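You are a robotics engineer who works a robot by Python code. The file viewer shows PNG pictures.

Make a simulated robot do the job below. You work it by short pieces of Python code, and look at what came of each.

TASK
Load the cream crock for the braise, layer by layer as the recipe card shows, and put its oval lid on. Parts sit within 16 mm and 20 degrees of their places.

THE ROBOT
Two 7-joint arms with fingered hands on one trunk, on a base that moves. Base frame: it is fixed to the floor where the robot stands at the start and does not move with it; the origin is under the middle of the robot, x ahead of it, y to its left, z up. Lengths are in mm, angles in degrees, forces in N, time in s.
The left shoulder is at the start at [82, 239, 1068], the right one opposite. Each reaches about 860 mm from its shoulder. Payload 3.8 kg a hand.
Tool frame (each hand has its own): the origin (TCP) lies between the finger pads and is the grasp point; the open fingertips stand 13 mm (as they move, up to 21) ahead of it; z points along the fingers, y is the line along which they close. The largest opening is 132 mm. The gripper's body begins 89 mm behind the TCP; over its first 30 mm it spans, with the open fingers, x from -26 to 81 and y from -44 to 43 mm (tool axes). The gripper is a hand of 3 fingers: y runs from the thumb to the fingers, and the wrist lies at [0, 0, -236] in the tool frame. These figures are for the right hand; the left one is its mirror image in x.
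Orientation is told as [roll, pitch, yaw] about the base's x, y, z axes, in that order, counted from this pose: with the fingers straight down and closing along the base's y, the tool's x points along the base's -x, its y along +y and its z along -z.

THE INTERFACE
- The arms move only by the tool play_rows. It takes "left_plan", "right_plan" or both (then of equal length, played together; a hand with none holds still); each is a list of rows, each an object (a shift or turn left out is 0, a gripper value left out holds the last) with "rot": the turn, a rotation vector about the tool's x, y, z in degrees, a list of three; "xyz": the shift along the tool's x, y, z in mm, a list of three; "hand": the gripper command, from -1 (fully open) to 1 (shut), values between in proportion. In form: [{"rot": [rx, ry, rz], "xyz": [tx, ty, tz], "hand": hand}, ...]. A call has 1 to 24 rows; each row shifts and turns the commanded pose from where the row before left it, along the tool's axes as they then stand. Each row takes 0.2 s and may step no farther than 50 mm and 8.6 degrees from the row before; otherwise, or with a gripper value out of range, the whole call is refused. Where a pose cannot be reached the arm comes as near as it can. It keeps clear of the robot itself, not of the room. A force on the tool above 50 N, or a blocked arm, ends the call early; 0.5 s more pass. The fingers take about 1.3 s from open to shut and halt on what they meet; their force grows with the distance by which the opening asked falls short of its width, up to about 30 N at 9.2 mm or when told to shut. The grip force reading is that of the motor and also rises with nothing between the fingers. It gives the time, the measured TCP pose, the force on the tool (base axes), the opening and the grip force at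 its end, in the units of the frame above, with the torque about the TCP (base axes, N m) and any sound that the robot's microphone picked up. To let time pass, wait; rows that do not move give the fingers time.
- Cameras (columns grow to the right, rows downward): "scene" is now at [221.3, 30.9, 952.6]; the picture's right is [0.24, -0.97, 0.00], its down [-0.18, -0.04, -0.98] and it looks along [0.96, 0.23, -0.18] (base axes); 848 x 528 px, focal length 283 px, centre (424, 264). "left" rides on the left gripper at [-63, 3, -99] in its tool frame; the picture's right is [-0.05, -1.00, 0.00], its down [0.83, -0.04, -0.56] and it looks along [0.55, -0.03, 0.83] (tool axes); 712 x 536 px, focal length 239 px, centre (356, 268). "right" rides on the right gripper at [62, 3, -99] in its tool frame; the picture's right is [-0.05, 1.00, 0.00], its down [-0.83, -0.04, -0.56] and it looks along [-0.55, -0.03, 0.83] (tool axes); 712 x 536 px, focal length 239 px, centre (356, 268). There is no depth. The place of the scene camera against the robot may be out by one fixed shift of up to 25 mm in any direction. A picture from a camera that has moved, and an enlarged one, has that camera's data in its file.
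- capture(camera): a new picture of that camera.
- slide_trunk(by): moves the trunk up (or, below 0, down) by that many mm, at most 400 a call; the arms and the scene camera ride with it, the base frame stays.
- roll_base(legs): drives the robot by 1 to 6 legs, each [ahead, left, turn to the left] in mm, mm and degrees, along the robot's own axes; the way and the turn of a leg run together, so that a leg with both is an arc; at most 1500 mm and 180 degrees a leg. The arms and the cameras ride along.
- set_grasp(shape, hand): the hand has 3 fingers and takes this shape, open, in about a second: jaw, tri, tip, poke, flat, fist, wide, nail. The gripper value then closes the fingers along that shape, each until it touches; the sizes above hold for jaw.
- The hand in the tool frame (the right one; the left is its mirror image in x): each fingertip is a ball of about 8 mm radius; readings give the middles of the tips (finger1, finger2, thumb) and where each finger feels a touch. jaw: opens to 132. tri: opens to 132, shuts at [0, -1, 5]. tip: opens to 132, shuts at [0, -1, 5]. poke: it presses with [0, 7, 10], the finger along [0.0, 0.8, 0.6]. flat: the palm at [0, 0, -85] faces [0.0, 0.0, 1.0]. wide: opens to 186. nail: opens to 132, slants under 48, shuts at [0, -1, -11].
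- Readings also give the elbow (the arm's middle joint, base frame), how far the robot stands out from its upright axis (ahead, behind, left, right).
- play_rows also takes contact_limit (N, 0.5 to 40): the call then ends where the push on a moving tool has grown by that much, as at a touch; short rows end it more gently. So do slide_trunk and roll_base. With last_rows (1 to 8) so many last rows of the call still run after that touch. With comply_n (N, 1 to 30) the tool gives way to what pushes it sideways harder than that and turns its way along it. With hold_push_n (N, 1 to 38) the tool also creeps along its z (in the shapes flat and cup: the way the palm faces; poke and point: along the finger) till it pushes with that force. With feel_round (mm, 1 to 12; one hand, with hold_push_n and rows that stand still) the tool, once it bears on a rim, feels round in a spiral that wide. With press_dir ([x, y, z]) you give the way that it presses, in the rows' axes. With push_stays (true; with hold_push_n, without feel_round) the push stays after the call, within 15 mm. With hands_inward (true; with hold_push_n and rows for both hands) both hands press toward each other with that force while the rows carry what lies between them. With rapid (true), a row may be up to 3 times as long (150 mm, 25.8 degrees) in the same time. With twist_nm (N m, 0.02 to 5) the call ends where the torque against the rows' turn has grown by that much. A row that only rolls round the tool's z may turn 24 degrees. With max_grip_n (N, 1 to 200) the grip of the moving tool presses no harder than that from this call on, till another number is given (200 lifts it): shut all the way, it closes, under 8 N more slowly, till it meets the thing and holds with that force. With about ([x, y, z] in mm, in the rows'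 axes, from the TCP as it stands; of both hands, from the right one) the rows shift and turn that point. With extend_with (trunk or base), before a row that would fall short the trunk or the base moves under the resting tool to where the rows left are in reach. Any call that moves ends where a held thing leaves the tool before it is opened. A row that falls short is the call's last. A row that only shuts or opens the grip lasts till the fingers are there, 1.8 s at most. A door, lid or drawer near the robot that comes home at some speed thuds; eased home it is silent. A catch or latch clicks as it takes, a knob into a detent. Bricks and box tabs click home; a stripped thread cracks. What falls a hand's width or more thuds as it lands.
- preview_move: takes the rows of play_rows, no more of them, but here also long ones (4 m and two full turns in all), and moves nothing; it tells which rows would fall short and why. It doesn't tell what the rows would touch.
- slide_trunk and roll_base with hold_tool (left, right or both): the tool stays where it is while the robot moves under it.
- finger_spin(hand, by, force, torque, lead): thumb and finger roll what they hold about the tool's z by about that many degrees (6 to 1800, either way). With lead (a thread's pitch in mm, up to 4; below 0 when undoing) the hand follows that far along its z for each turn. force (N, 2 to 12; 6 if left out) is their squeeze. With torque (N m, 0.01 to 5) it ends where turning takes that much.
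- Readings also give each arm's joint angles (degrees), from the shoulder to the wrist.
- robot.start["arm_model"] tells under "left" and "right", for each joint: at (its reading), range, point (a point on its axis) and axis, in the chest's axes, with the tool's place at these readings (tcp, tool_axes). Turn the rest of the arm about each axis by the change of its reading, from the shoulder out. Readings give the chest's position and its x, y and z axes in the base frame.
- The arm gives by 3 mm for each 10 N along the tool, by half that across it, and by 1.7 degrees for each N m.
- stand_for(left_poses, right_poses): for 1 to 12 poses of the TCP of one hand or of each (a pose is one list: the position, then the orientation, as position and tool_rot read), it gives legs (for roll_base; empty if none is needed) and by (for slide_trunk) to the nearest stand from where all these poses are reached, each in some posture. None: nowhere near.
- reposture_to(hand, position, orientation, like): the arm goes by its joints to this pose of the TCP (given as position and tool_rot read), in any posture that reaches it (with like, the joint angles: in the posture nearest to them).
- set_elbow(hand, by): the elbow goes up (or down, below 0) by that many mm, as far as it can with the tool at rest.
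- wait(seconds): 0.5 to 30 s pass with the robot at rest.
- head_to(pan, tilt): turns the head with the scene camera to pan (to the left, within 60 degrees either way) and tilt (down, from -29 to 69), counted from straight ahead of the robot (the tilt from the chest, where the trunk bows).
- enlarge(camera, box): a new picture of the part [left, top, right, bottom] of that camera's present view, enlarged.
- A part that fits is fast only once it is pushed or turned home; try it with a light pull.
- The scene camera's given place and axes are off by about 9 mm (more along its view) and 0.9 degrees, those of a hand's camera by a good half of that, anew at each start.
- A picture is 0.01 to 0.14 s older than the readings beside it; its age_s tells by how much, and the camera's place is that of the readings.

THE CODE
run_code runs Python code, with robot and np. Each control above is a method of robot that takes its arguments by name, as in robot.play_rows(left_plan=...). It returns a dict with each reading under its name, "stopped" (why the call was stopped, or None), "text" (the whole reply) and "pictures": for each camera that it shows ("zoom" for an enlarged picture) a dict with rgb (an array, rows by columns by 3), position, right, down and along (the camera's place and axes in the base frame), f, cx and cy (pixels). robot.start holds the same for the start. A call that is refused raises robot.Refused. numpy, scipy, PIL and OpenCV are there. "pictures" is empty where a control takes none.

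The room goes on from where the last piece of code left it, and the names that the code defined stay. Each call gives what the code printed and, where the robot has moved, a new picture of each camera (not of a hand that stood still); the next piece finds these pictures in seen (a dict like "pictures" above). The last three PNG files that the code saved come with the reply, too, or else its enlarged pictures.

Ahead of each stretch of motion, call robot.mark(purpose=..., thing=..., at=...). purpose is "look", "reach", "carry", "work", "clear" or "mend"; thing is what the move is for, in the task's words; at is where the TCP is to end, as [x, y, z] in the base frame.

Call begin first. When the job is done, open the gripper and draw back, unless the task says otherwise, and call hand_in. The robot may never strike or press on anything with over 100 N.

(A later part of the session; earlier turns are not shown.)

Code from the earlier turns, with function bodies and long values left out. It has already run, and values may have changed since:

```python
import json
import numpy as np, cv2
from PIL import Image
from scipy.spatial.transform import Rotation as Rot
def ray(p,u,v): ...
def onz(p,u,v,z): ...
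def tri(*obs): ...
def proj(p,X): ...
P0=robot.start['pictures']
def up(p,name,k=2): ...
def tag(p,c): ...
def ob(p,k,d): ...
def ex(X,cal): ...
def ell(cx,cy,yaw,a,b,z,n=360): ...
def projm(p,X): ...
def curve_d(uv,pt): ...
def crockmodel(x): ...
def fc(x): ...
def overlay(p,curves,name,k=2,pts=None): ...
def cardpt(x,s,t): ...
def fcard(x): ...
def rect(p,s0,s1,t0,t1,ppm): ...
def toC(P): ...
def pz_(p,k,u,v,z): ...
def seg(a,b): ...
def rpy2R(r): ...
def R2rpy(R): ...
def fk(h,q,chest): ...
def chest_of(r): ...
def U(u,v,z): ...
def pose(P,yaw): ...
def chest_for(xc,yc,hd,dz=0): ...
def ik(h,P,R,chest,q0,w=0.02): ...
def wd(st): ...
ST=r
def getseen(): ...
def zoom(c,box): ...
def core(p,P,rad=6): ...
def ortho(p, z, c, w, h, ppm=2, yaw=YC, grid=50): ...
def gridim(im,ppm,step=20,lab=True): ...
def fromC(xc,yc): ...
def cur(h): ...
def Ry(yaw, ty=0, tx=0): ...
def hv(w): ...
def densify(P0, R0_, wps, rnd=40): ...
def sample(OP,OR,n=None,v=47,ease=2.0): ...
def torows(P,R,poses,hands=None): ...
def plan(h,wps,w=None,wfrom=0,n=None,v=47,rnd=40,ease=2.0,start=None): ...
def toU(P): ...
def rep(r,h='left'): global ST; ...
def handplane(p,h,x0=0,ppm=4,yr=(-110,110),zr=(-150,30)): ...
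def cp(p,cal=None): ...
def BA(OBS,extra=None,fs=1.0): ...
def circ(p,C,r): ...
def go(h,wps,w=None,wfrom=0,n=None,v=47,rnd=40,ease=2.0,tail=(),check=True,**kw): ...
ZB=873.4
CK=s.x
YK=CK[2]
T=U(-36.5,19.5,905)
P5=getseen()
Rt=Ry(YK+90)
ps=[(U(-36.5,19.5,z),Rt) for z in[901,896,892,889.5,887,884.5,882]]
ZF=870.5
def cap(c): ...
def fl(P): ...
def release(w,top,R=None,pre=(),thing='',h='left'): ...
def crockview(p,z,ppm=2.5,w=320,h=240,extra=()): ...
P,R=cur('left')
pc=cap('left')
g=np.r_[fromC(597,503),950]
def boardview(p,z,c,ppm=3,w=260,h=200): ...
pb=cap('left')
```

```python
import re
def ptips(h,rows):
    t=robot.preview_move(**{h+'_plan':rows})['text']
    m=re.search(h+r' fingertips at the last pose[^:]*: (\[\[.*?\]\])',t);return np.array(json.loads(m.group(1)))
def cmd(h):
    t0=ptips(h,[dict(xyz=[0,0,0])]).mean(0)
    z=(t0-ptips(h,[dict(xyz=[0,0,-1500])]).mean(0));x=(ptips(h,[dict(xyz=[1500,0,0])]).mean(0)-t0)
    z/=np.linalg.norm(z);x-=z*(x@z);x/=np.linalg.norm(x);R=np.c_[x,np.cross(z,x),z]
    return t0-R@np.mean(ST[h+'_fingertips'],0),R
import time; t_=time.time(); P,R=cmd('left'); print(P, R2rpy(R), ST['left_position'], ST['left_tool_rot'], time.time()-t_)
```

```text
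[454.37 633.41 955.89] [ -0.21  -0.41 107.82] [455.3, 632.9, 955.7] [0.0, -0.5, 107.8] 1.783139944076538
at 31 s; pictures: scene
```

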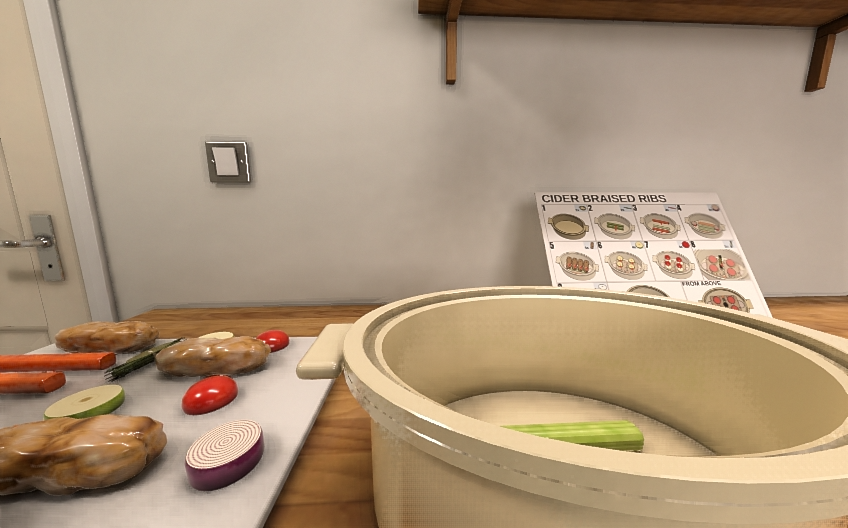

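```python
CMD={'left':(P,R)}
def cmdp(h):
    if CMD.get(h) is None: CMD[h]=cmd(h)
    return CMD[h]
def plan(h,wps,w=None,wfrom=0,n=None,v=47,rnd=40,ease=2.0,start=None):
    P,R=start or cmdp(h);ps=sample(*densify(P,R,wps,rnd),n=n,v=v,ease=ease)
    hands=None if w is None else [hv(w) if i>=wfrom else None for i in range(len(ps))]
    return torows(P,R,ps,hands)
def play(h,rows,check=True,**kw):
    assert len(rows)<=24,len(rows)
    P,R=cmdp(h)
    if check:
        t=robot.preview_move(**{h+'_plan':rows})['text']
        if 'short' in t: print(t);raise Exception('would fall short')
    r=robot.play_rows(**{h+'_plan':rows},**kw)
    for x in rows:
        P=P+R@np.array(x.get('xyz',[0,0,0]),float);R=R@Rot.from_rotvec(np.radians(x.get('rot',[0,0,0]))).as_matrix()
    CMD[h]=(P,R) if (r['stopped'] is None and 'short' not in r['text'] and not kw.get('hold_push_n') and not kw.get('comply_n')) else None
    return rep(r,h)
def rep(r,h='left'):
    global ST
    ST={**ST,**{k:v for k,v in r.items() if k not in('pictures',)}}
    if h+'_touch' not in r: ST.pop(h+'_touch',None)
    print('t',r['t'],'pos',r[h+'_position'],'uv',toU(r[h+'_position']).round(1),'rot',r[h+'_tool_rot'],'F',r[h+'_ft_force'],'w',r[h+'_gripper_width'],'g',r[h+'_grip_force'],'q',np.round(r[h+'_joint angles']).astype(int),'touch',r.get(h+'_touch'))
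    known=('t:','left_','right_','trunk travel','robot x','stands out','chest','head pan','stops so far','left joints allow','right joints allow')
    ex_=[l[:160] for l in r['text'].split('\n') if not l.startswith(known)]
    if ex_: print('  ',' | '.join(ex_))
    return r
def go(h,wps,w=None,wfrom=0,n=None,v=47,rnd=40,ease=2.0,tail=(),head=(),check=True,**kw):
    return play(h,list(head)+plan(h,wps,w,wfrom,n,v,rnd,ease)+list(tail),check,**kw)
def release(w,top,R=None,pre=(),thing='',h='left',head=None):
    R=cmdp(h)[1] if R is None else R
    robot.mark(purpose="clear",thing=thing,at=fl(top))
    return go(h,list(pre)+[(top,R)],v=45,rnd=15,head=head or [dict(hand=hv(w))])
def grasp(G,R,thing,N=8,w=None,above=25,h='left',v=25):
    robot.mark(purpose="reach",thing=thing,at=fl(G))
    return go(h,[(G-R[:,2]*above,R),(G,R)],w=w,v=v,rnd=10,ease=3,tail=[dict(),dict(hand=1.0)],max_grip_n=N)
G=np.r_[fromC(599.4,507),888]
r=grasp(G,Ry(107.8),'celery stick')
```

```text
t 37.1 pos [449.7, 640.0, 902.5] uv [634.5  26.9] rot [0.7, -0.1, 108.1] F [-10.8, -2.0, 31.2] w 16.0 g 7.9 q [ 48 112 -71 101 -72  60  18] touch [[-10.5, 17.1, 11.1], [12.4, 16.5, 11.4], None]
at 38 s; pictures: scene, left
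```

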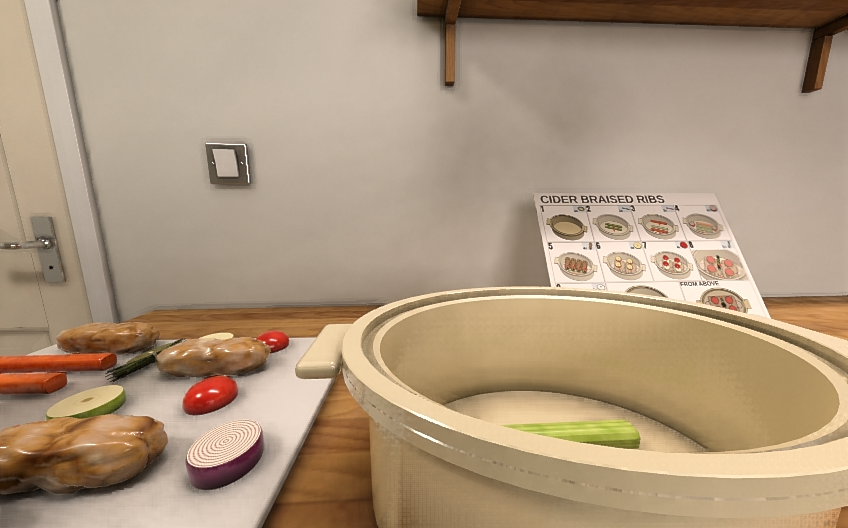

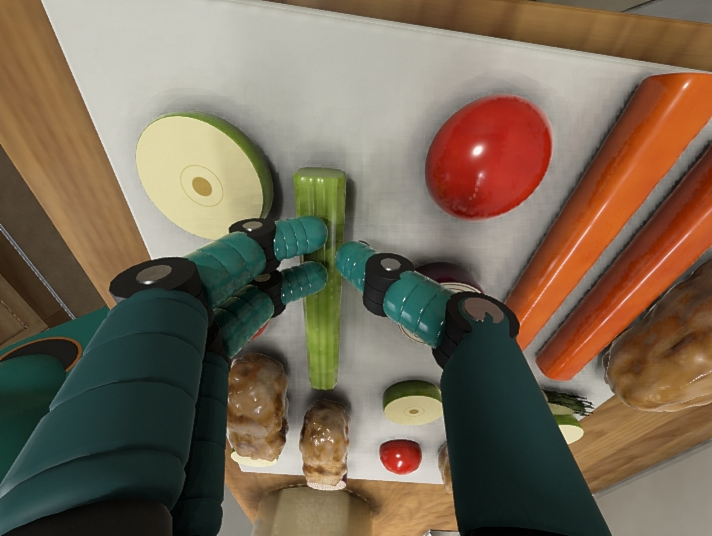

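```python
print(r['text']);print(G,CMD['left'][0],R2rpy(CMD['left'][1]))
print(plan('left',[(G-Ry(107.8)[:,2]*25,Ry(107.8)),(G,Ry(107.8))],v=25,rnd=10,ease=3,start=(P,R)))
pb2=getseen()['left'];Image.fromarray(boardview(pb2,ZB+14,(600,480))).save('b.png')
```

```text
t: 37.1
left_position: [449.7, 640.0, 902.5]
left_tool_rot: [0.7, -0.1, 108.1]
left_ft_force: [-10.8, -2.0, 31.2]
left_mean force: [-9.55, -2.45, 32.8]
left_torque: [-0.25, 0.6, -0.01]
left_gripper_width: 16.0
left_grip_force: 7.9
left_shape: jaw
left_fingertips: [[-11.3, 18.1, 1.5], [12.0, 18.8, 1.4], [0.4, -1.9, 1.1]]
left_touch: [[-10.5, 17.1, 11.1], [12.4, 16.5, 11.4], -]
left_joint angles: [47.6, 111.6, -70.6, 101.1, -72.5, 59.7, 18.0]
left_elbow: [196.0, 613.7, 1283.5]
right_position: [620.8, -272.7, 1149.9]
right_tool_rot: [0.1, -0.2, 81.8]
right_ft_force: [-0.1, 0.1, -0.2]
right_mean force: [0.08, 0.0, 0.07]
right_torque: [0.01, 0.01, 0.01]
right_gripper_width: 132.0
right_grip_force: 0.0
right_shape: jaw
right_fingertips: [[12.1, 74.5, 4.8], [-11.7, 74.0, 4.4], [0.4, -74.6, 3.6]]
right_joint angles: [99.9, 77.0, -67.8, 87.2, 106.0, -105.8, -136.7]
right_elbow: [371.5, -412.9, 1293.5]
left joints allow a turn about the tool's z of: [190.0, -150.0]
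trunk travel left (down, up): [-481.0, 0.0]
robot x, y, heading: [159.7, 66.5, -0.1]
stands out: [551.0, 280.0, 659.0, 548.0]
chest position: [135.6, 62.5, 1184.3]
chest axes: [[0.9927, -0.0021, -0.1205], [0.0024, 1.0, 0.0023], [0.1205, -0.0025, 0.9927]]
head pan, tilt: [13.7, 10.5]
stops so far: 1
[453.37 640.93 888.  ] [453.36 640.93 888.  ] [  0.   -0.  107.8]
[{'xyz': [-1.875, -0.311, 11.258], 'rot': [-0.056, 0.108, 0.005]}, {'xyz': [-3.786, -0.643, 22.509], 'rot': [-0.111, 0.216, 0.009]}, {'xyz': [-1.566, -0.27, 22.748], 'rot': [-0.046, 0.089, 0.004]}, {'xyz': [-0.0, 0.0, 11.417], 'rot': [0.0, 0.0, 0.0]}]
at 38 s; pictures: b.png
```

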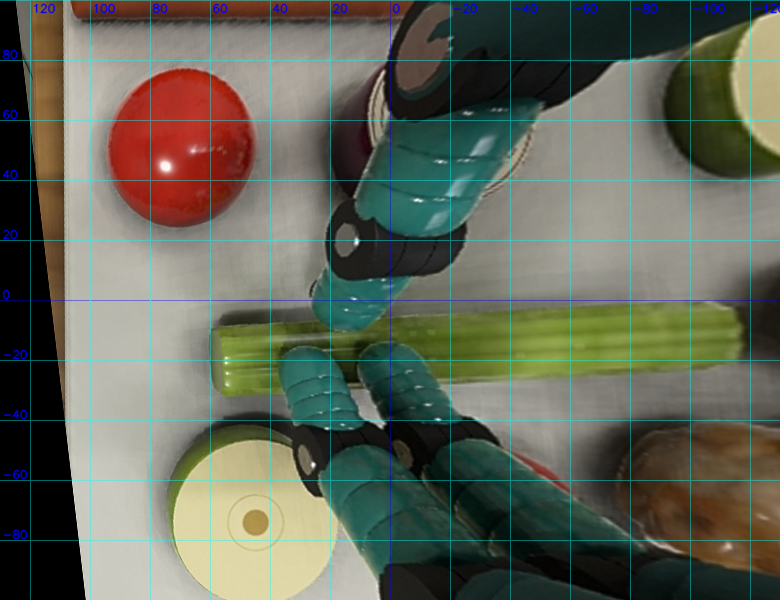

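```python
P,R=cmdp('left');g=np.r_[fromC(584,457),935]
robot.mark(purpose="mend",thing="celery stick",at=fl(g))
rows=plan('left',[(P+[-1.5,0,38],R),(g,Ry(107.6))],v=20,rnd=10)
for i,x in enumerate(rows):
    if i>=2: x['hand']=hv(30)
r=play('left',rows)
pb=cap('left');Image.fromarray(boardview(pb,ZB+14,(600,480))).save('b.png')
```

```text
t 40.8 pos [450.9, 589.6, 935.3] uv [585.9  13.6] rot [-0.1, 0.0, 107.8] F [0.0, 0.6, 0.1] w 30.2 g 0.0 q [ 49 116 -66 112 -74  62  28] touch None
at 41 s; pictures: scene, left, b.png
```

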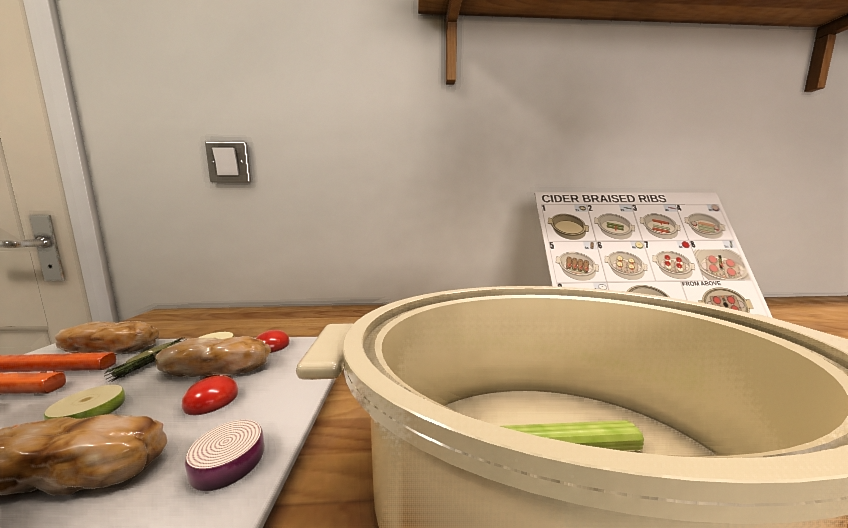

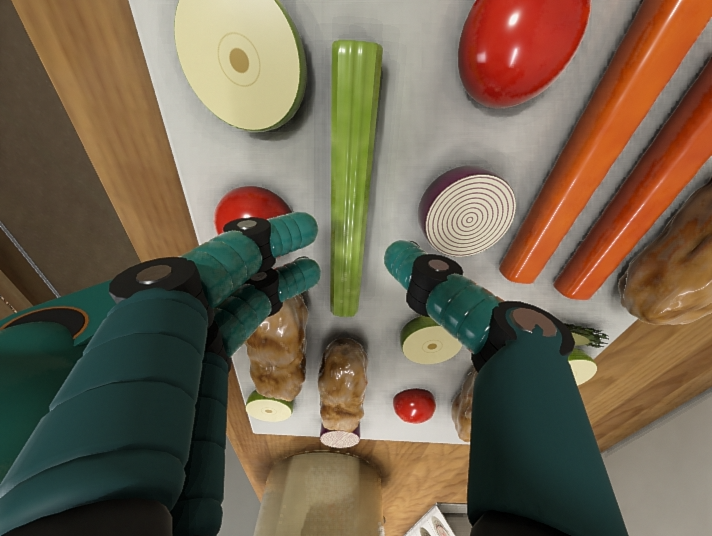

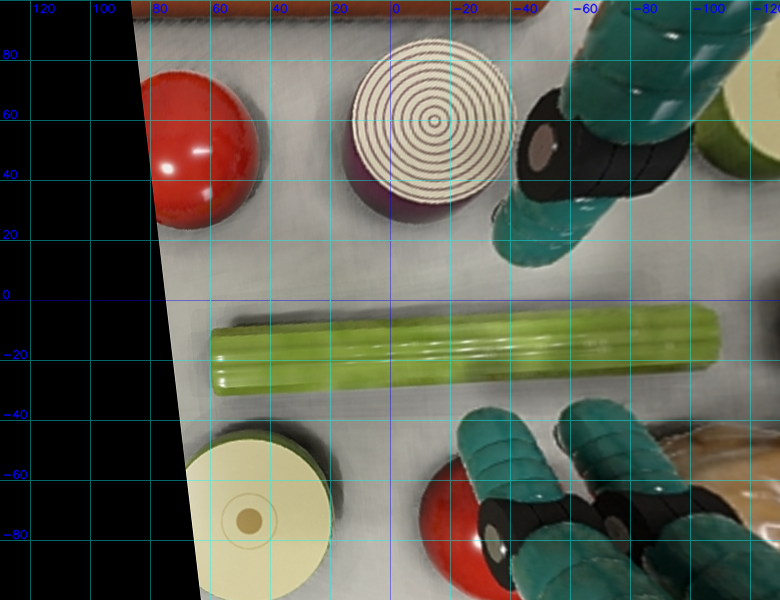

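```python
def grasp(G,R,thing,N=8,w=None,above=20,h='left',lim=4,purpose='reach'):
    robot.mark(purpose=purpose,thing=thing,at=fl(G))
    P0_,_=cmdp(h);above=min(above,0.7*np.linalg.norm(P0_-G))
    r=go(h,[(G-R[:,2]*above,R),(G,R)],w=w,v=10,rnd=6,ease=1,contact_limit=lim)
    if r['stopped']: return r
    return play(h,[dict(hand=1.0)],check=False,max_grip_n=N)
G=np.r_[fromC(584,457),888]
r=grasp(G,Ry(107.4),'celery stick')
```

```text
t 43.7 pos [451.6, 590.5, 888.9] uv [586.6  14.6] rot [0.0, 0.1, 107.4] F [1.1, 0.3, 0.2] w 30.2 g 0.0 q [ 46 111 -68 111 -79  57  30] touch None
t 44.9 pos [451.5, 590.3, 888.4] uv [586.4  14.4] rot [0.0, 0.1, 107.4] F [0.0, 0.5, 0.0] w 18.4 g 7.6 q [ 46 111 -68 111 -79  57  30] touch [[-11.2, 11.0, 5.0], [12.1, 11.3, 5.7], [0.0, -11.1, 4.3]]
at 45 s; pictures: scene, left
```

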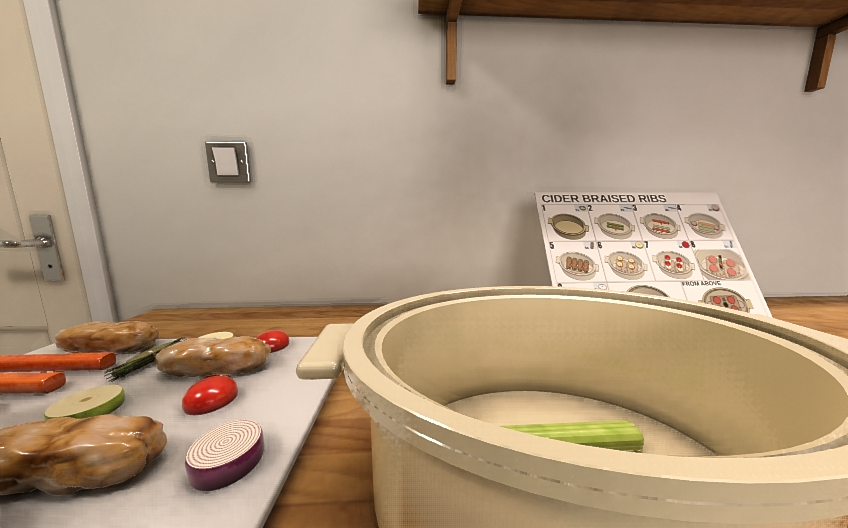

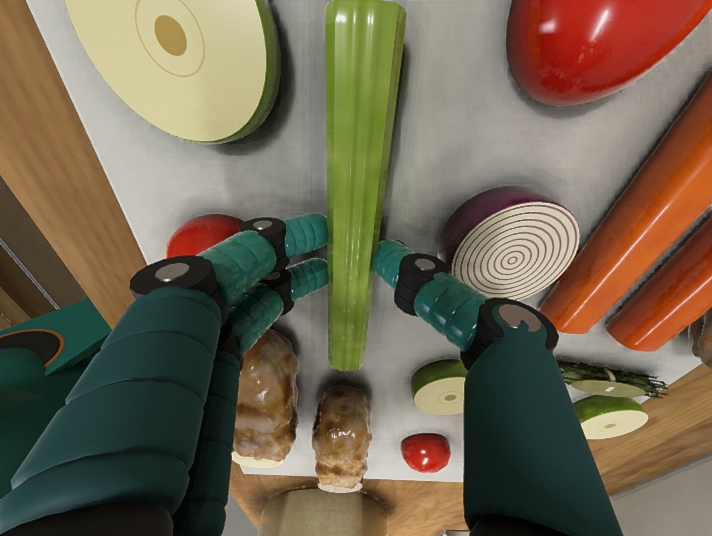

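```python
def carry(T,RT,thing,zt=1040,ulift=300,lift=60,v=46,Rmid=None,at=None):
    P,R=cmdp('left');u0,v0=toU(P);uT,vT=toU(T)
    um=min(ulift,u0-15);f=(u0-um)/(u0-uT)
    Rm=Rmid if Rmid is not None else (Rot.from_matrix(R)*Rot.from_rotvec(Rot.from_matrix(R.T@RT).as_rotvec()*max(f,0.25))).as_matrix()
    robot.mark(purpose="carry",thing=thing,at=fl(T if at is None else at))
    return go('left',[(P+[0,0,lift],R),(U(um,v0+(vT-v0)*f,zt),Rm),(np.r_[T[:2],zt],RT),(T,RT)],v=v,rnd=35)
r=carry(U(1,-19.8,915),Ry(YK+90),'celery stick',at=U(1,-19.8,891))
pc=cap('left');Image.fromarray(crockview(pc,ZF+14)).save('a.png')
```

```text
t 49.4 pos [588.8, 20.9, 912.7] uv [  1.5 -16.9] rot [0.2, 0.1, 106.4] F [0.1, -0.7, 0.1] w 17.5 g 7.7 q [ 89  23 -73  85 -96  88  95] touch [[-11.4, 10.8, 5.4], [11.2, 11.4, 4.9], [0.1, -10.6, 4.3]]
at 49 s; pictures: scene, left, a.png
```

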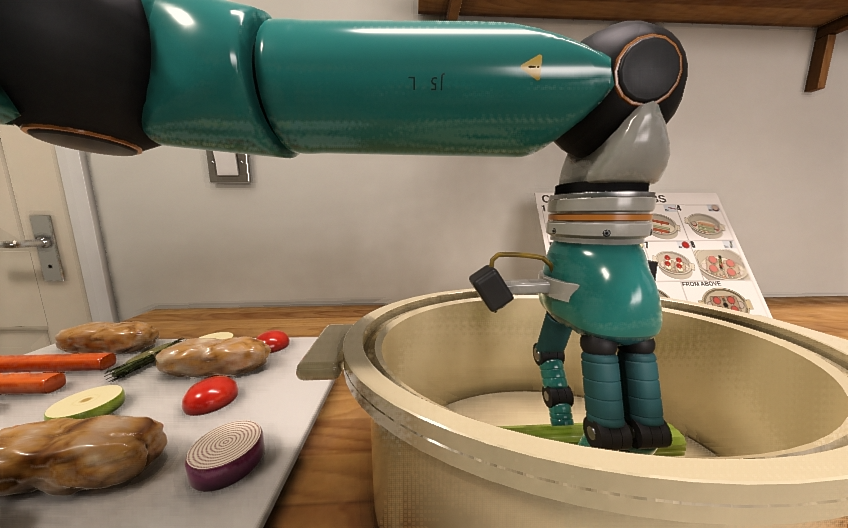

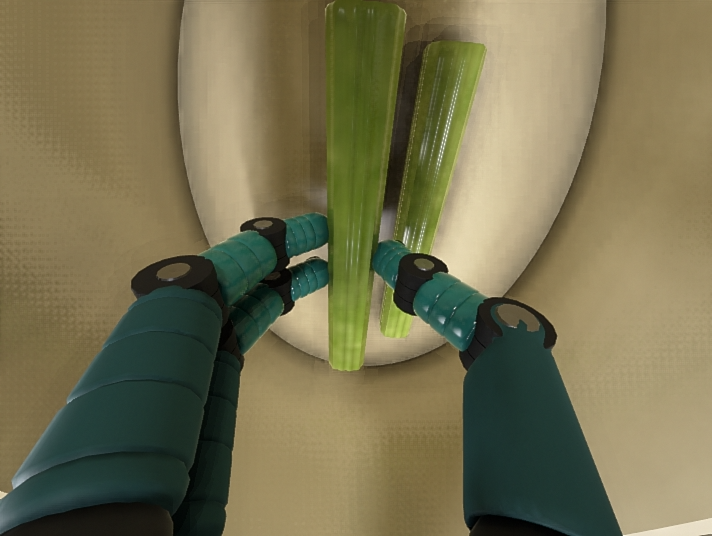

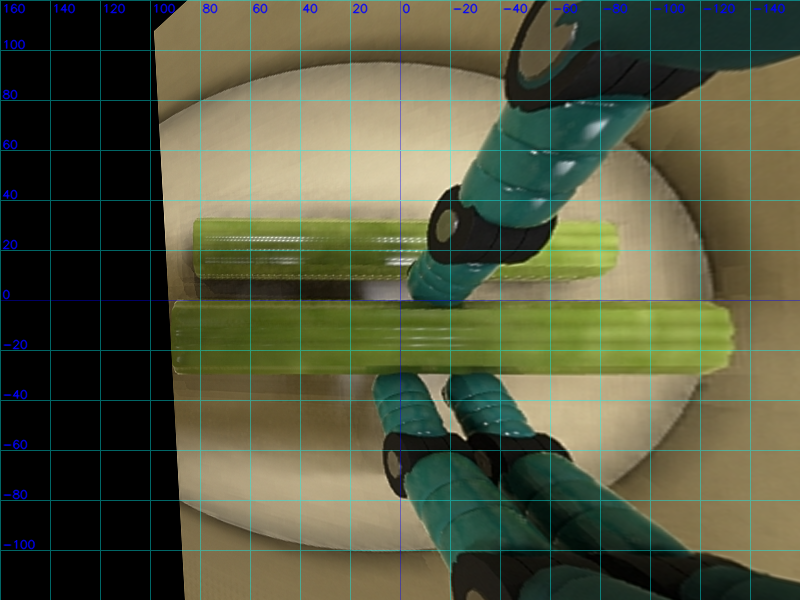

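```python
P,R=cmd('left');print(toU(P),P[2],R2rpy(R),'| tracked',toU(CMD['left'][0]),CMD['left'][0][2],R2rpy(CMD['left'][1]))
r0=robot.capture(camera='right');print(r0['text'][:600])
```

```text
[  1.08 -18.9 ] 915.1666666666666 [  0.     0.   106.58] | tracked [  1.  -19.8] 915.002227202106 [  0.    -0.   106.63]
taken
at 49 s; pictures: scene
```

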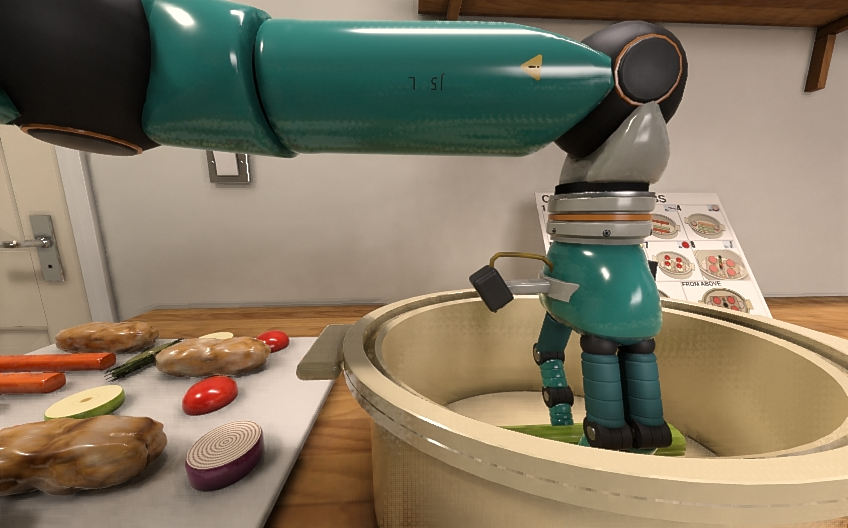

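```python
def camA(p):
    A=np.array([p['right'],p['down'],p['along']],float).T;U_,_,Vt=np.linalg.svd(A);return U_@Vt
MOUNT={}
for h in('left','right'):
    Pm,Rm=np.array(robot.start[h+'_position']),rpy2R(robot.start[h+'_tool_rot']);MOUNT[h]=(Rm.T@(P0[h]['position']-Pm),Rm.T@camA(P0[h]))
def posefrom(p):
    t,A=MOUNT[p['cam']];R=camA(p)@A.T;return np.array(p['position'])-R@t,R
pc=cap('left');Pm,Rm=posefrom(pc);print(toU(Pm),Pm[2],R2rpy(Rm))
CMD['left']=(P,R)
```

```text
[  0.18 -16.16] 913.7438607867066 [  0.09   0.05 106.28]
at 49 s; pictures: none, as the robot has not moved
```

```python
def err(h):
    Pm,Rm=posefrom(cap(h));Pm=(Pm+cur(h)[0])/2;return Pm-cmdp(h)[0]
def lower(T,R,lim=2.5,above=12,h='left',k=0.8):
    e=err(h)*k;T=T-e;P0_,_=cmdp(h);above=min(above,0.6*(P0_[2]-T[2]))
    return go(h,[(T+[0,0,above],R),(T,R)],v=5,rnd=4,ease=1,contact_limit=lim)
r=lower(U(0.5,-19.8,890.5),Ry(YK+90))
```

```text
t 51.0 pos [583.5, 19.1, 891.5] uv [  1.3 -22.5] rot [0.2, 0.1, 106.4] F [0.7, -0.7, -0.9] w 17.5 g 8.1 q [ 87  22 -75  85 -98  86  96] touch [[-12.9, 11.1, 5.0], [11.8, 11.0, 5.6], [0.1, -11.2, 3.6]]
at 51 s; pictures: scene, left
```

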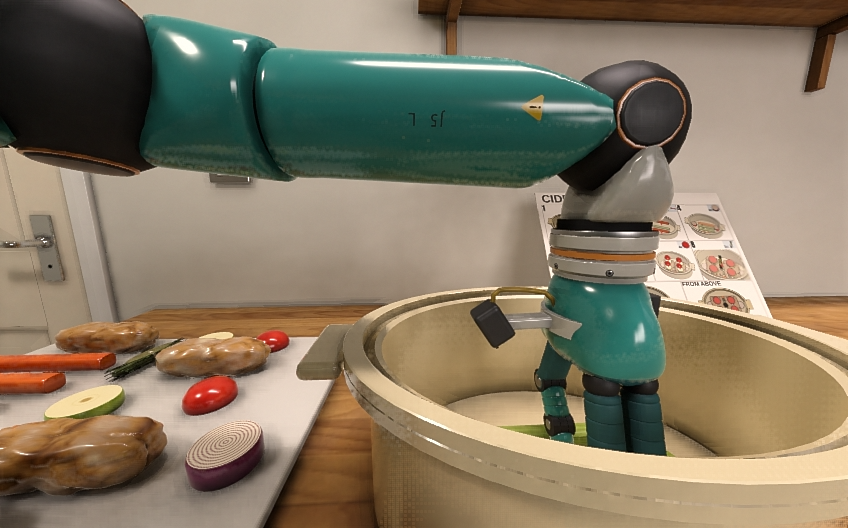

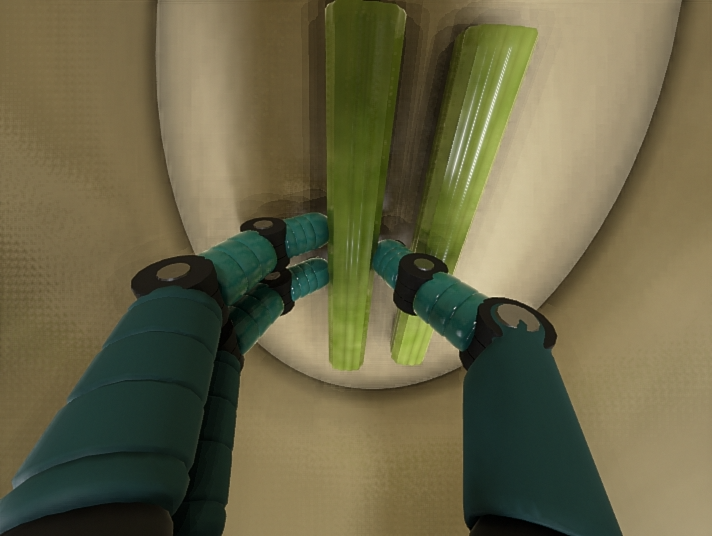

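```python
def lower(T,R,lim=2.5,above=12,h='left'):
    P0_,_=cmdp(h);above=min(above,0.6*(P0_[2]-T[2]))
    return go(h,[(T+[0,0,above],R),(T,R)],v=5,rnd=4,ease=1,contact_limit=lim)
def reach(g,R,thing,w=None,zt=1040,uout=235,wfrom=1,v=47,Rmid=None):
    P,R0_=cmdp('left');u0,v0=toU(P);ug,vg=toU(g);f=np.clip((uout-u0)/(ug-u0),0,1)
    Rm=Rmid if Rmid is not None else (Rot.from_matrix(R0_)*Rot.from_rotvec(Rot.from_matrix(R0_.T@R).as_rotvec()*f*0.9)).as_matrix()
    robot.mark(purpose="reach",thing=thing,at=fl(g))
    return go('left',[(U(u0+(ug-u0)*f,v0+(vg-v0)*f,zt),Rm),(g+[0,0,30],R),(g,R)],w=w,wfrom=wfrom,v=v,rnd=30,ease=2.5)
P,R=cmdp('left');T=P+(U(0,2.8,0)-U(0,0,0))+[0,0,-1.5]
r=go('left',[(T,R)],n=1)
r=release(26,U(10,-20,1030),pre=[(T+[0,0,50],R)],thing='celery stick')
pc=cap('left');Image.fromarray(crockview(pc,ZF+14)).save('a.png')
r=reach(np.r_[fromC(709,519),932],Ry(105),'carrot stick',w=29)
pb=cap('left');Image.fromarray(boardview(pb,ZB+14,(720,500))).save('b.png')
```

```text
t 51.5 pos [586.7, 18.5, 890.3] uv [ -0.2 -19.6] rot [0.2, 0.1, 106.4] F [0.4, -0.3, -1.4] w 17.5 g 8.0 q [ 87  22 -75  84 -98  86  95] touch [[-12.6, 10.6, 5.2], [12.5, 10.9, 4.7], [0.0, -10.8, 4.2]]
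t 53.8 pos [584.6, 29.5, 1033.0] uv [ 11.  -18.5] rot [0.2, 0.1, 106.4] F [-0.7, 0.1, -0.9] w 25.8 g 0.0 q [ 98  28 -66  87 -86  98  96] touch None
t 57.9 pos [558.4, 679.0, 933.0] uv [640.8 142.2] rot [0.0, 0.1, 104.8] F [0.5, 1.0, -0.2] w 28.7 g 0.1 q [ 56  93 -62  72 -77  78   7] touch None
at 58 s; pictures: scene, left, a.png, b.png
```

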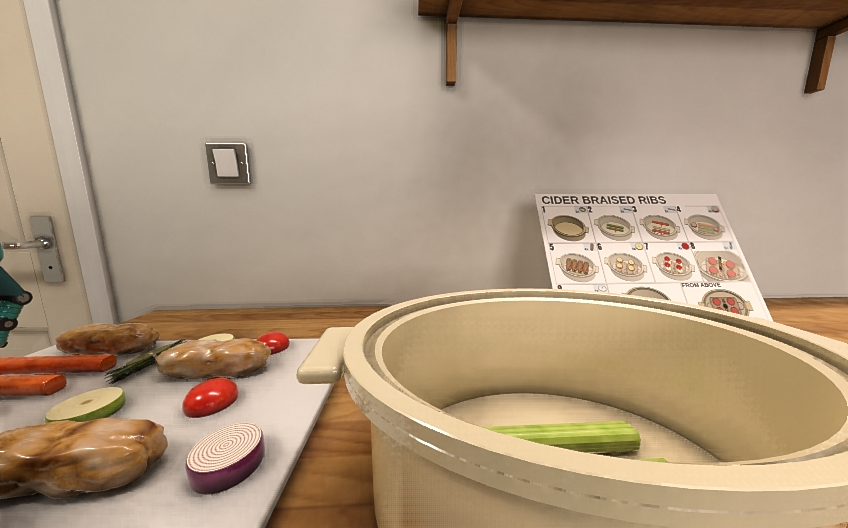

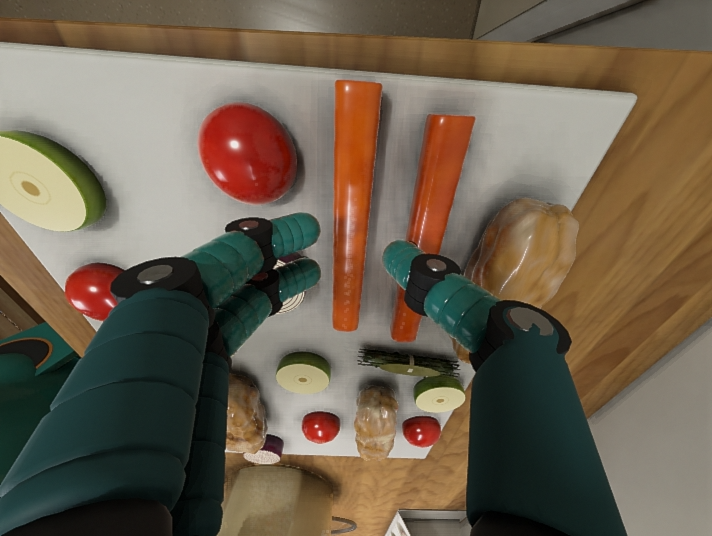

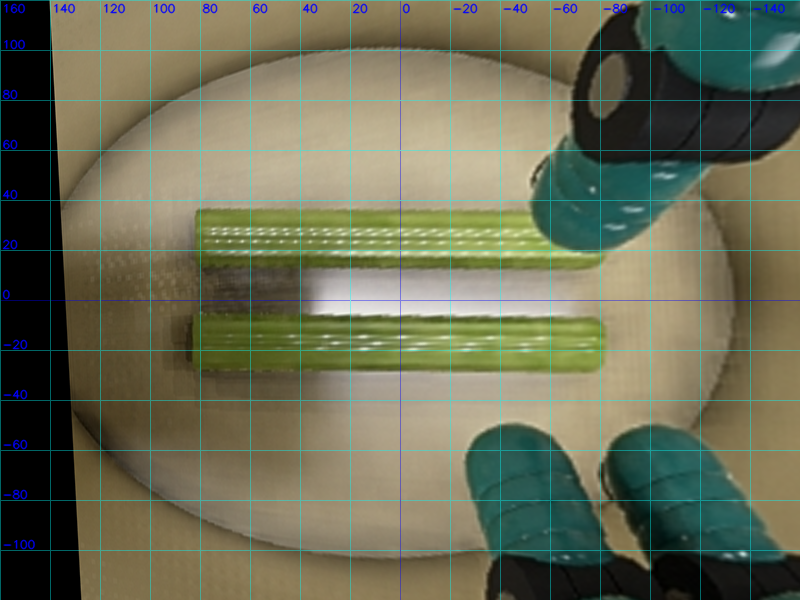

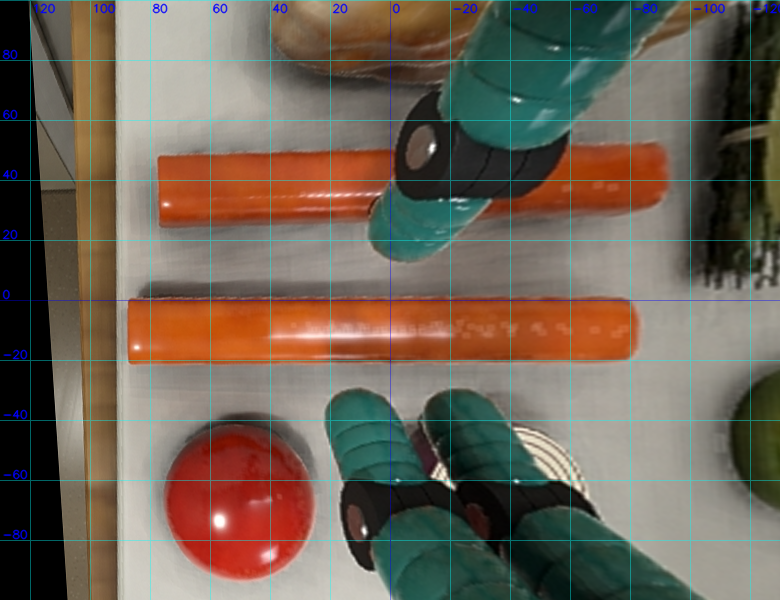

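```python
r=grasp(np.r_[fromC(710,518),888],Ry(104.5),'carrot stick')
assert not r['stopped'] and 14<r['left_gripper_width']<24
RT=Ry(YK+90,0,-12.5)
r=carry(U(13.5,-53,925),RT,'carrot stick',at=U(13.5,-57.5,895.5))
```

```text
t 60.0 pos [558.0, 678.0, 888.4] uv [640.  141.6] rot [0.2, 0.1, 104.4] F [-0.4, 0.4, -0.7] w 28.7 g 0.0 q [ 52  90 -63  71 -78  73   6] touch None
t 61.1 pos [558.0, 678.1, 888.2] uv [640.1 141.6] rot [0.1, 0.1, 104.4] F [-0.4, 0.7, 0.4] w 19.2 g 7.9 q [ 52  90 -63  71 -78  73   6] touch [[-12.1, 12.3, 5.2], [11.6, 12.3, 5.0], [-0.1, -9.3, 3.4]]
t 65.6 pos [548.6, 22.1, 922.4] uv [ 14.2 -55.1] rot [12.5, -0.2, 106.8] F [0.3, 0.0, -1.0] w 17.7 g 7.9 q [ 88  25 -72  85 -84  89  93] touch [[-12.3, 11.3, 5.2], [11.4, 11.5, 4.9], [0.2, -9.6, 4.4]]
at 66 s; pictures: scene, left
```

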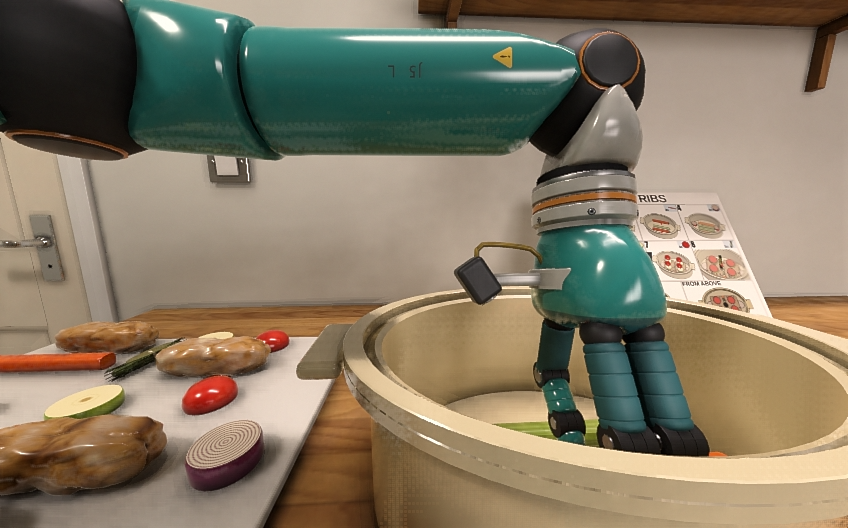

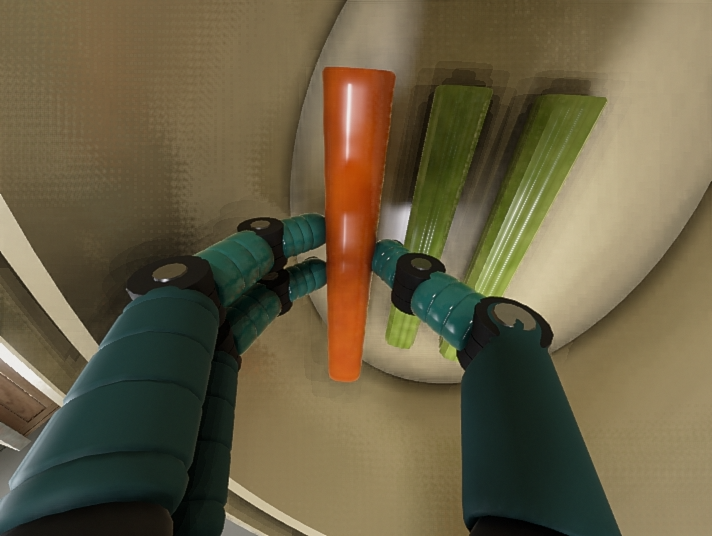

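```python
r=lower(U(13.5,-56.3,895),RT)
assert not r['stopped']
P,R=cmdp('left')
r=release(25,U(20,-30,1030),R=Ry(YK+90,0,-6),pre=[(P+[0,0,30],R)],thing='carrot stick')
pc=cap('left');Image.fromarray(crockview(pc,ZF+14)).save('a.png')
r=reach(np.r_[fromC(758,505),935],Ry(106),'carrot stick',w=27)
pb=cap('left');Image.fromarray(boardview(pb,ZB+14,(770,490))).save('b.png')
```

```text
t 67.3 pos [547.3, 20.8, 893.4] uv [ 13.3 -56.7] rot [12.4, -0.1, 106.8] F [-0.3, 0.0, -0.7] w 17.7 g 7.8 q [ 86  24 -73  85 -86  87  93] touch [[-12.2, 11.7, 5.1], [11.9, 12.3, 5.1], [-0.5, -9.6, 4.0]]
t 69.6 pos [568.3, 35.6, 1030.3] uv [ 21.5 -32.4] rot [6.2, 0.0, 106.6] F [-0.3, 0.1, 0.0] w 24.9 g 0.2 q [ 98  30 -67  87 -80  96  95] touch None
t 73.5 pos [606.9, 680.2, 933.0] uv [628.1 189. ] rot [0.3, 0.1, 105.8] F [-0.8, -1.3, -0.7] w 26.7 g 0.0 q [ 64  85 -63  59 -81  83   5] touch None
at 73 s; pictures: scene, left, a.png, b.png
```

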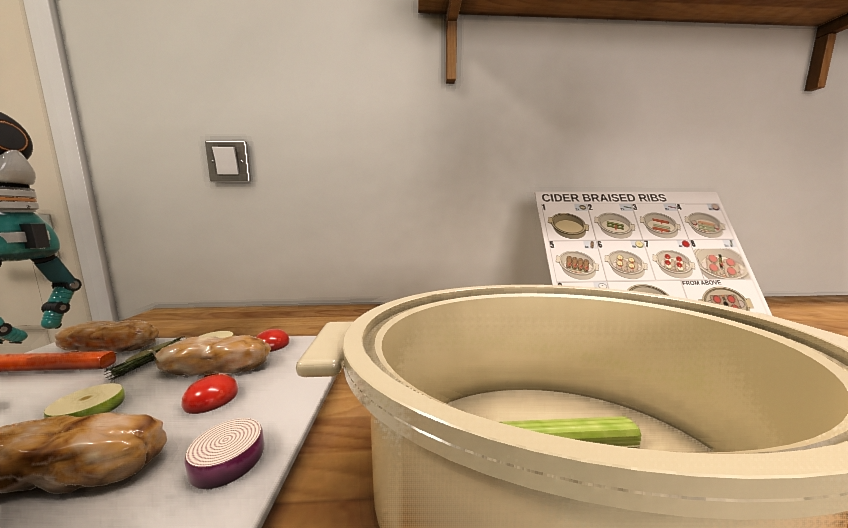

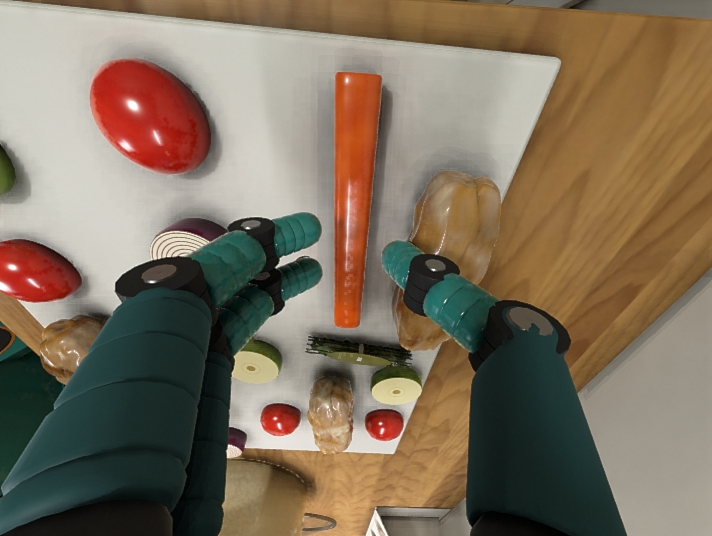

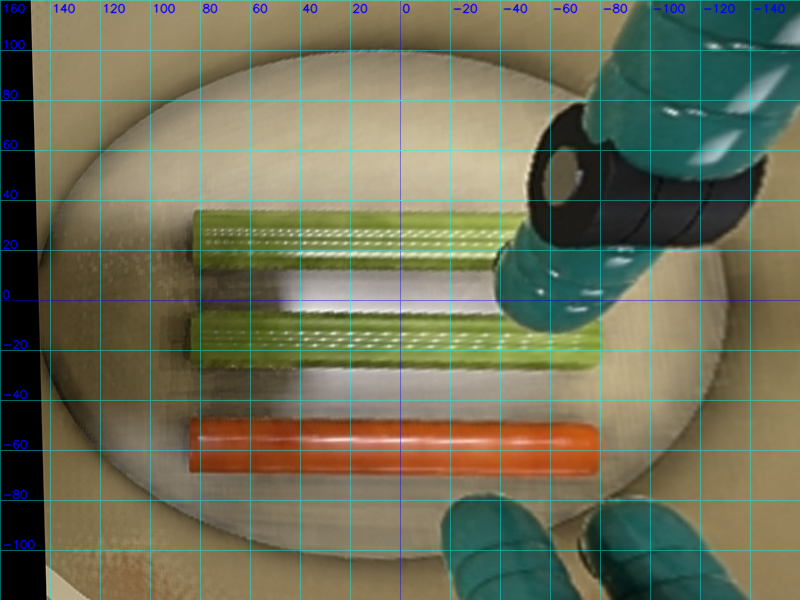

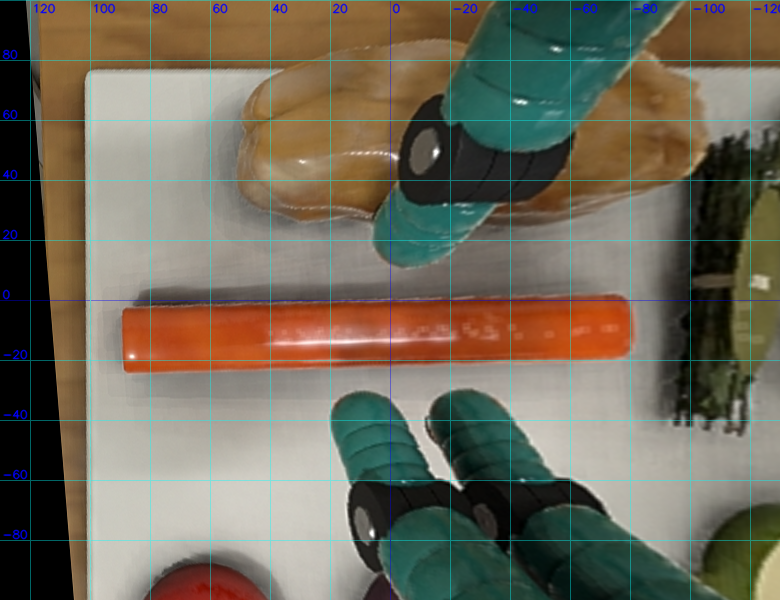

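```python
r=grasp(np.r_[fromC(758.6,490),888],Ry(106.2),'carrot stick')
assert not r['stopped'] and 14<r['left_gripper_width']<24
RT=Ry(YK-90,0,-12.5);P,R=cmdp('left')
robot.mark(purpose="carry",thing="carrot stick",at=fl(U(5.5,57.5,895)))
r=go('left',[(P+[0,0,55],R),(U(330,115,1040),Ry(25)),(U(10,45,1040),Ry(YK-82,0,-4))],v=49.3,rnd=30,ease=1)
r=go('left',[(U(5.5,50,985),Ry(YK-90,0,-11)),(U(5.5,54,925),RT)],v=35,rnd=20)
```

```text
t 75.9 pos [610.8, 664.1, 888.0] uv [611.5 188.2] rot [0.0, 0.2, 106.2] F [-1.0, -0.7, 1.9] w 26.7 g 0.0 q [ 60  82 -64  60 -82  78   8] touch [None, None, [0.8, -48.9, -25.1]]
t 76.8 pos [612.1, 664.8, 886.7] uv [611.8 189.6] rot [0.2, 0.1, 106.3] F [0.6, 1.2, 1.5] w 16.9 g 7.6 q [ 60  82 -64  60 -82  78   8] touch [[-10.8, 9.7, 5.3], [11.7, 10.7, 4.9], [-0.4, -13.3, 7.5]]
t 81.7 pos [646.9, 46.8, 1042.7] uv [ 9.7 46.1] rot [3.8, -0.2, -65.6] F [0.2, 1.2, -0.7] w 16.6 g 8.4 q [ 99  27 -66  75 -91  99 -86] touch [[-11.2, 11.3, 4.3], [12.2, 11.2, 4.6], [0.1, -11.5, 3.6]]
t 83.2 pos [657.5, 42.8, 923.5] uv [ 2.8 55.2] rot [12.5, 0.0, -73.3] F [0.6, 0.1, -1.7] w 16.6 g 8.3 q [  91   24  -75   81 -106   87  -87] touch [[-10.9, 11.1, 5.1], [12.2, 11.5, 5.5], [0.2, -11.4, 4.8]]
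at 83 s; pictures: scene, left
```

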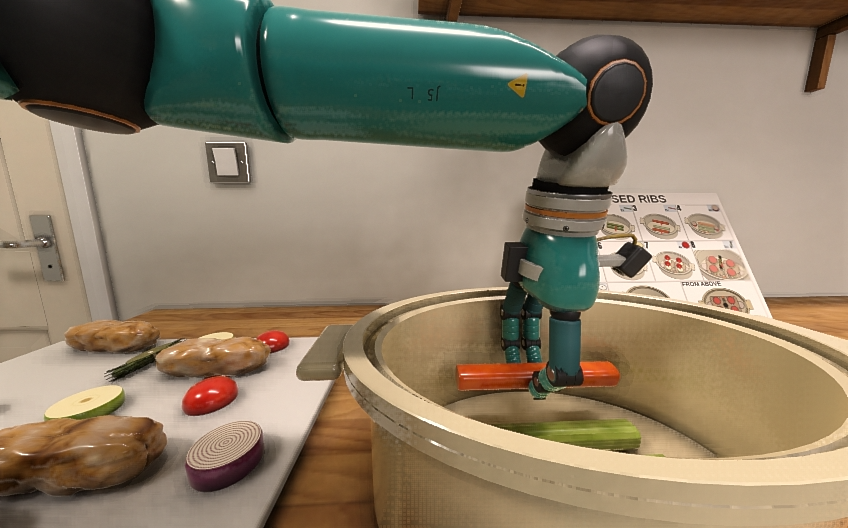

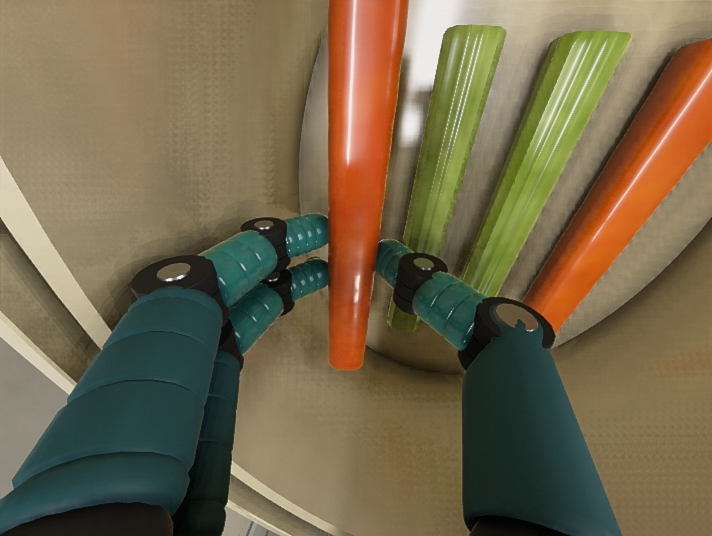

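```python
RT=Ry(YK-90,0,-14)
r=go('left',[(U(5.5,60,908),RT),(U(5.5,60,897),RT),(U(5.5,56.5,895),RT)],v=5,rnd=3,ease=1,contact_limit=3)
pc=cap('left');Image.fromarray(crockview(pc,ZF+14)).save('a.png')
```

```text
t 85.6 pos [658.9, 45.8, 896.6] uv [ 5.3 57.4] rot [13.7, 0.0, -73.5] F [0.4, 0.3, -1.0] w 16.9 g 7.8 q [  89   23  -78   81 -109   84  -86] touch [[-11.9, 10.9, 5.7], [12.7, 10.9, 5.5], [-0.5, -10.4, 3.9]]
   stopped in row 8 (left hand): the force on the tool changed by as much as was asked; the commanded pose now lies on the row's line, as far along as the tool got
at 86 s; pictures: scene, left, a.png
```

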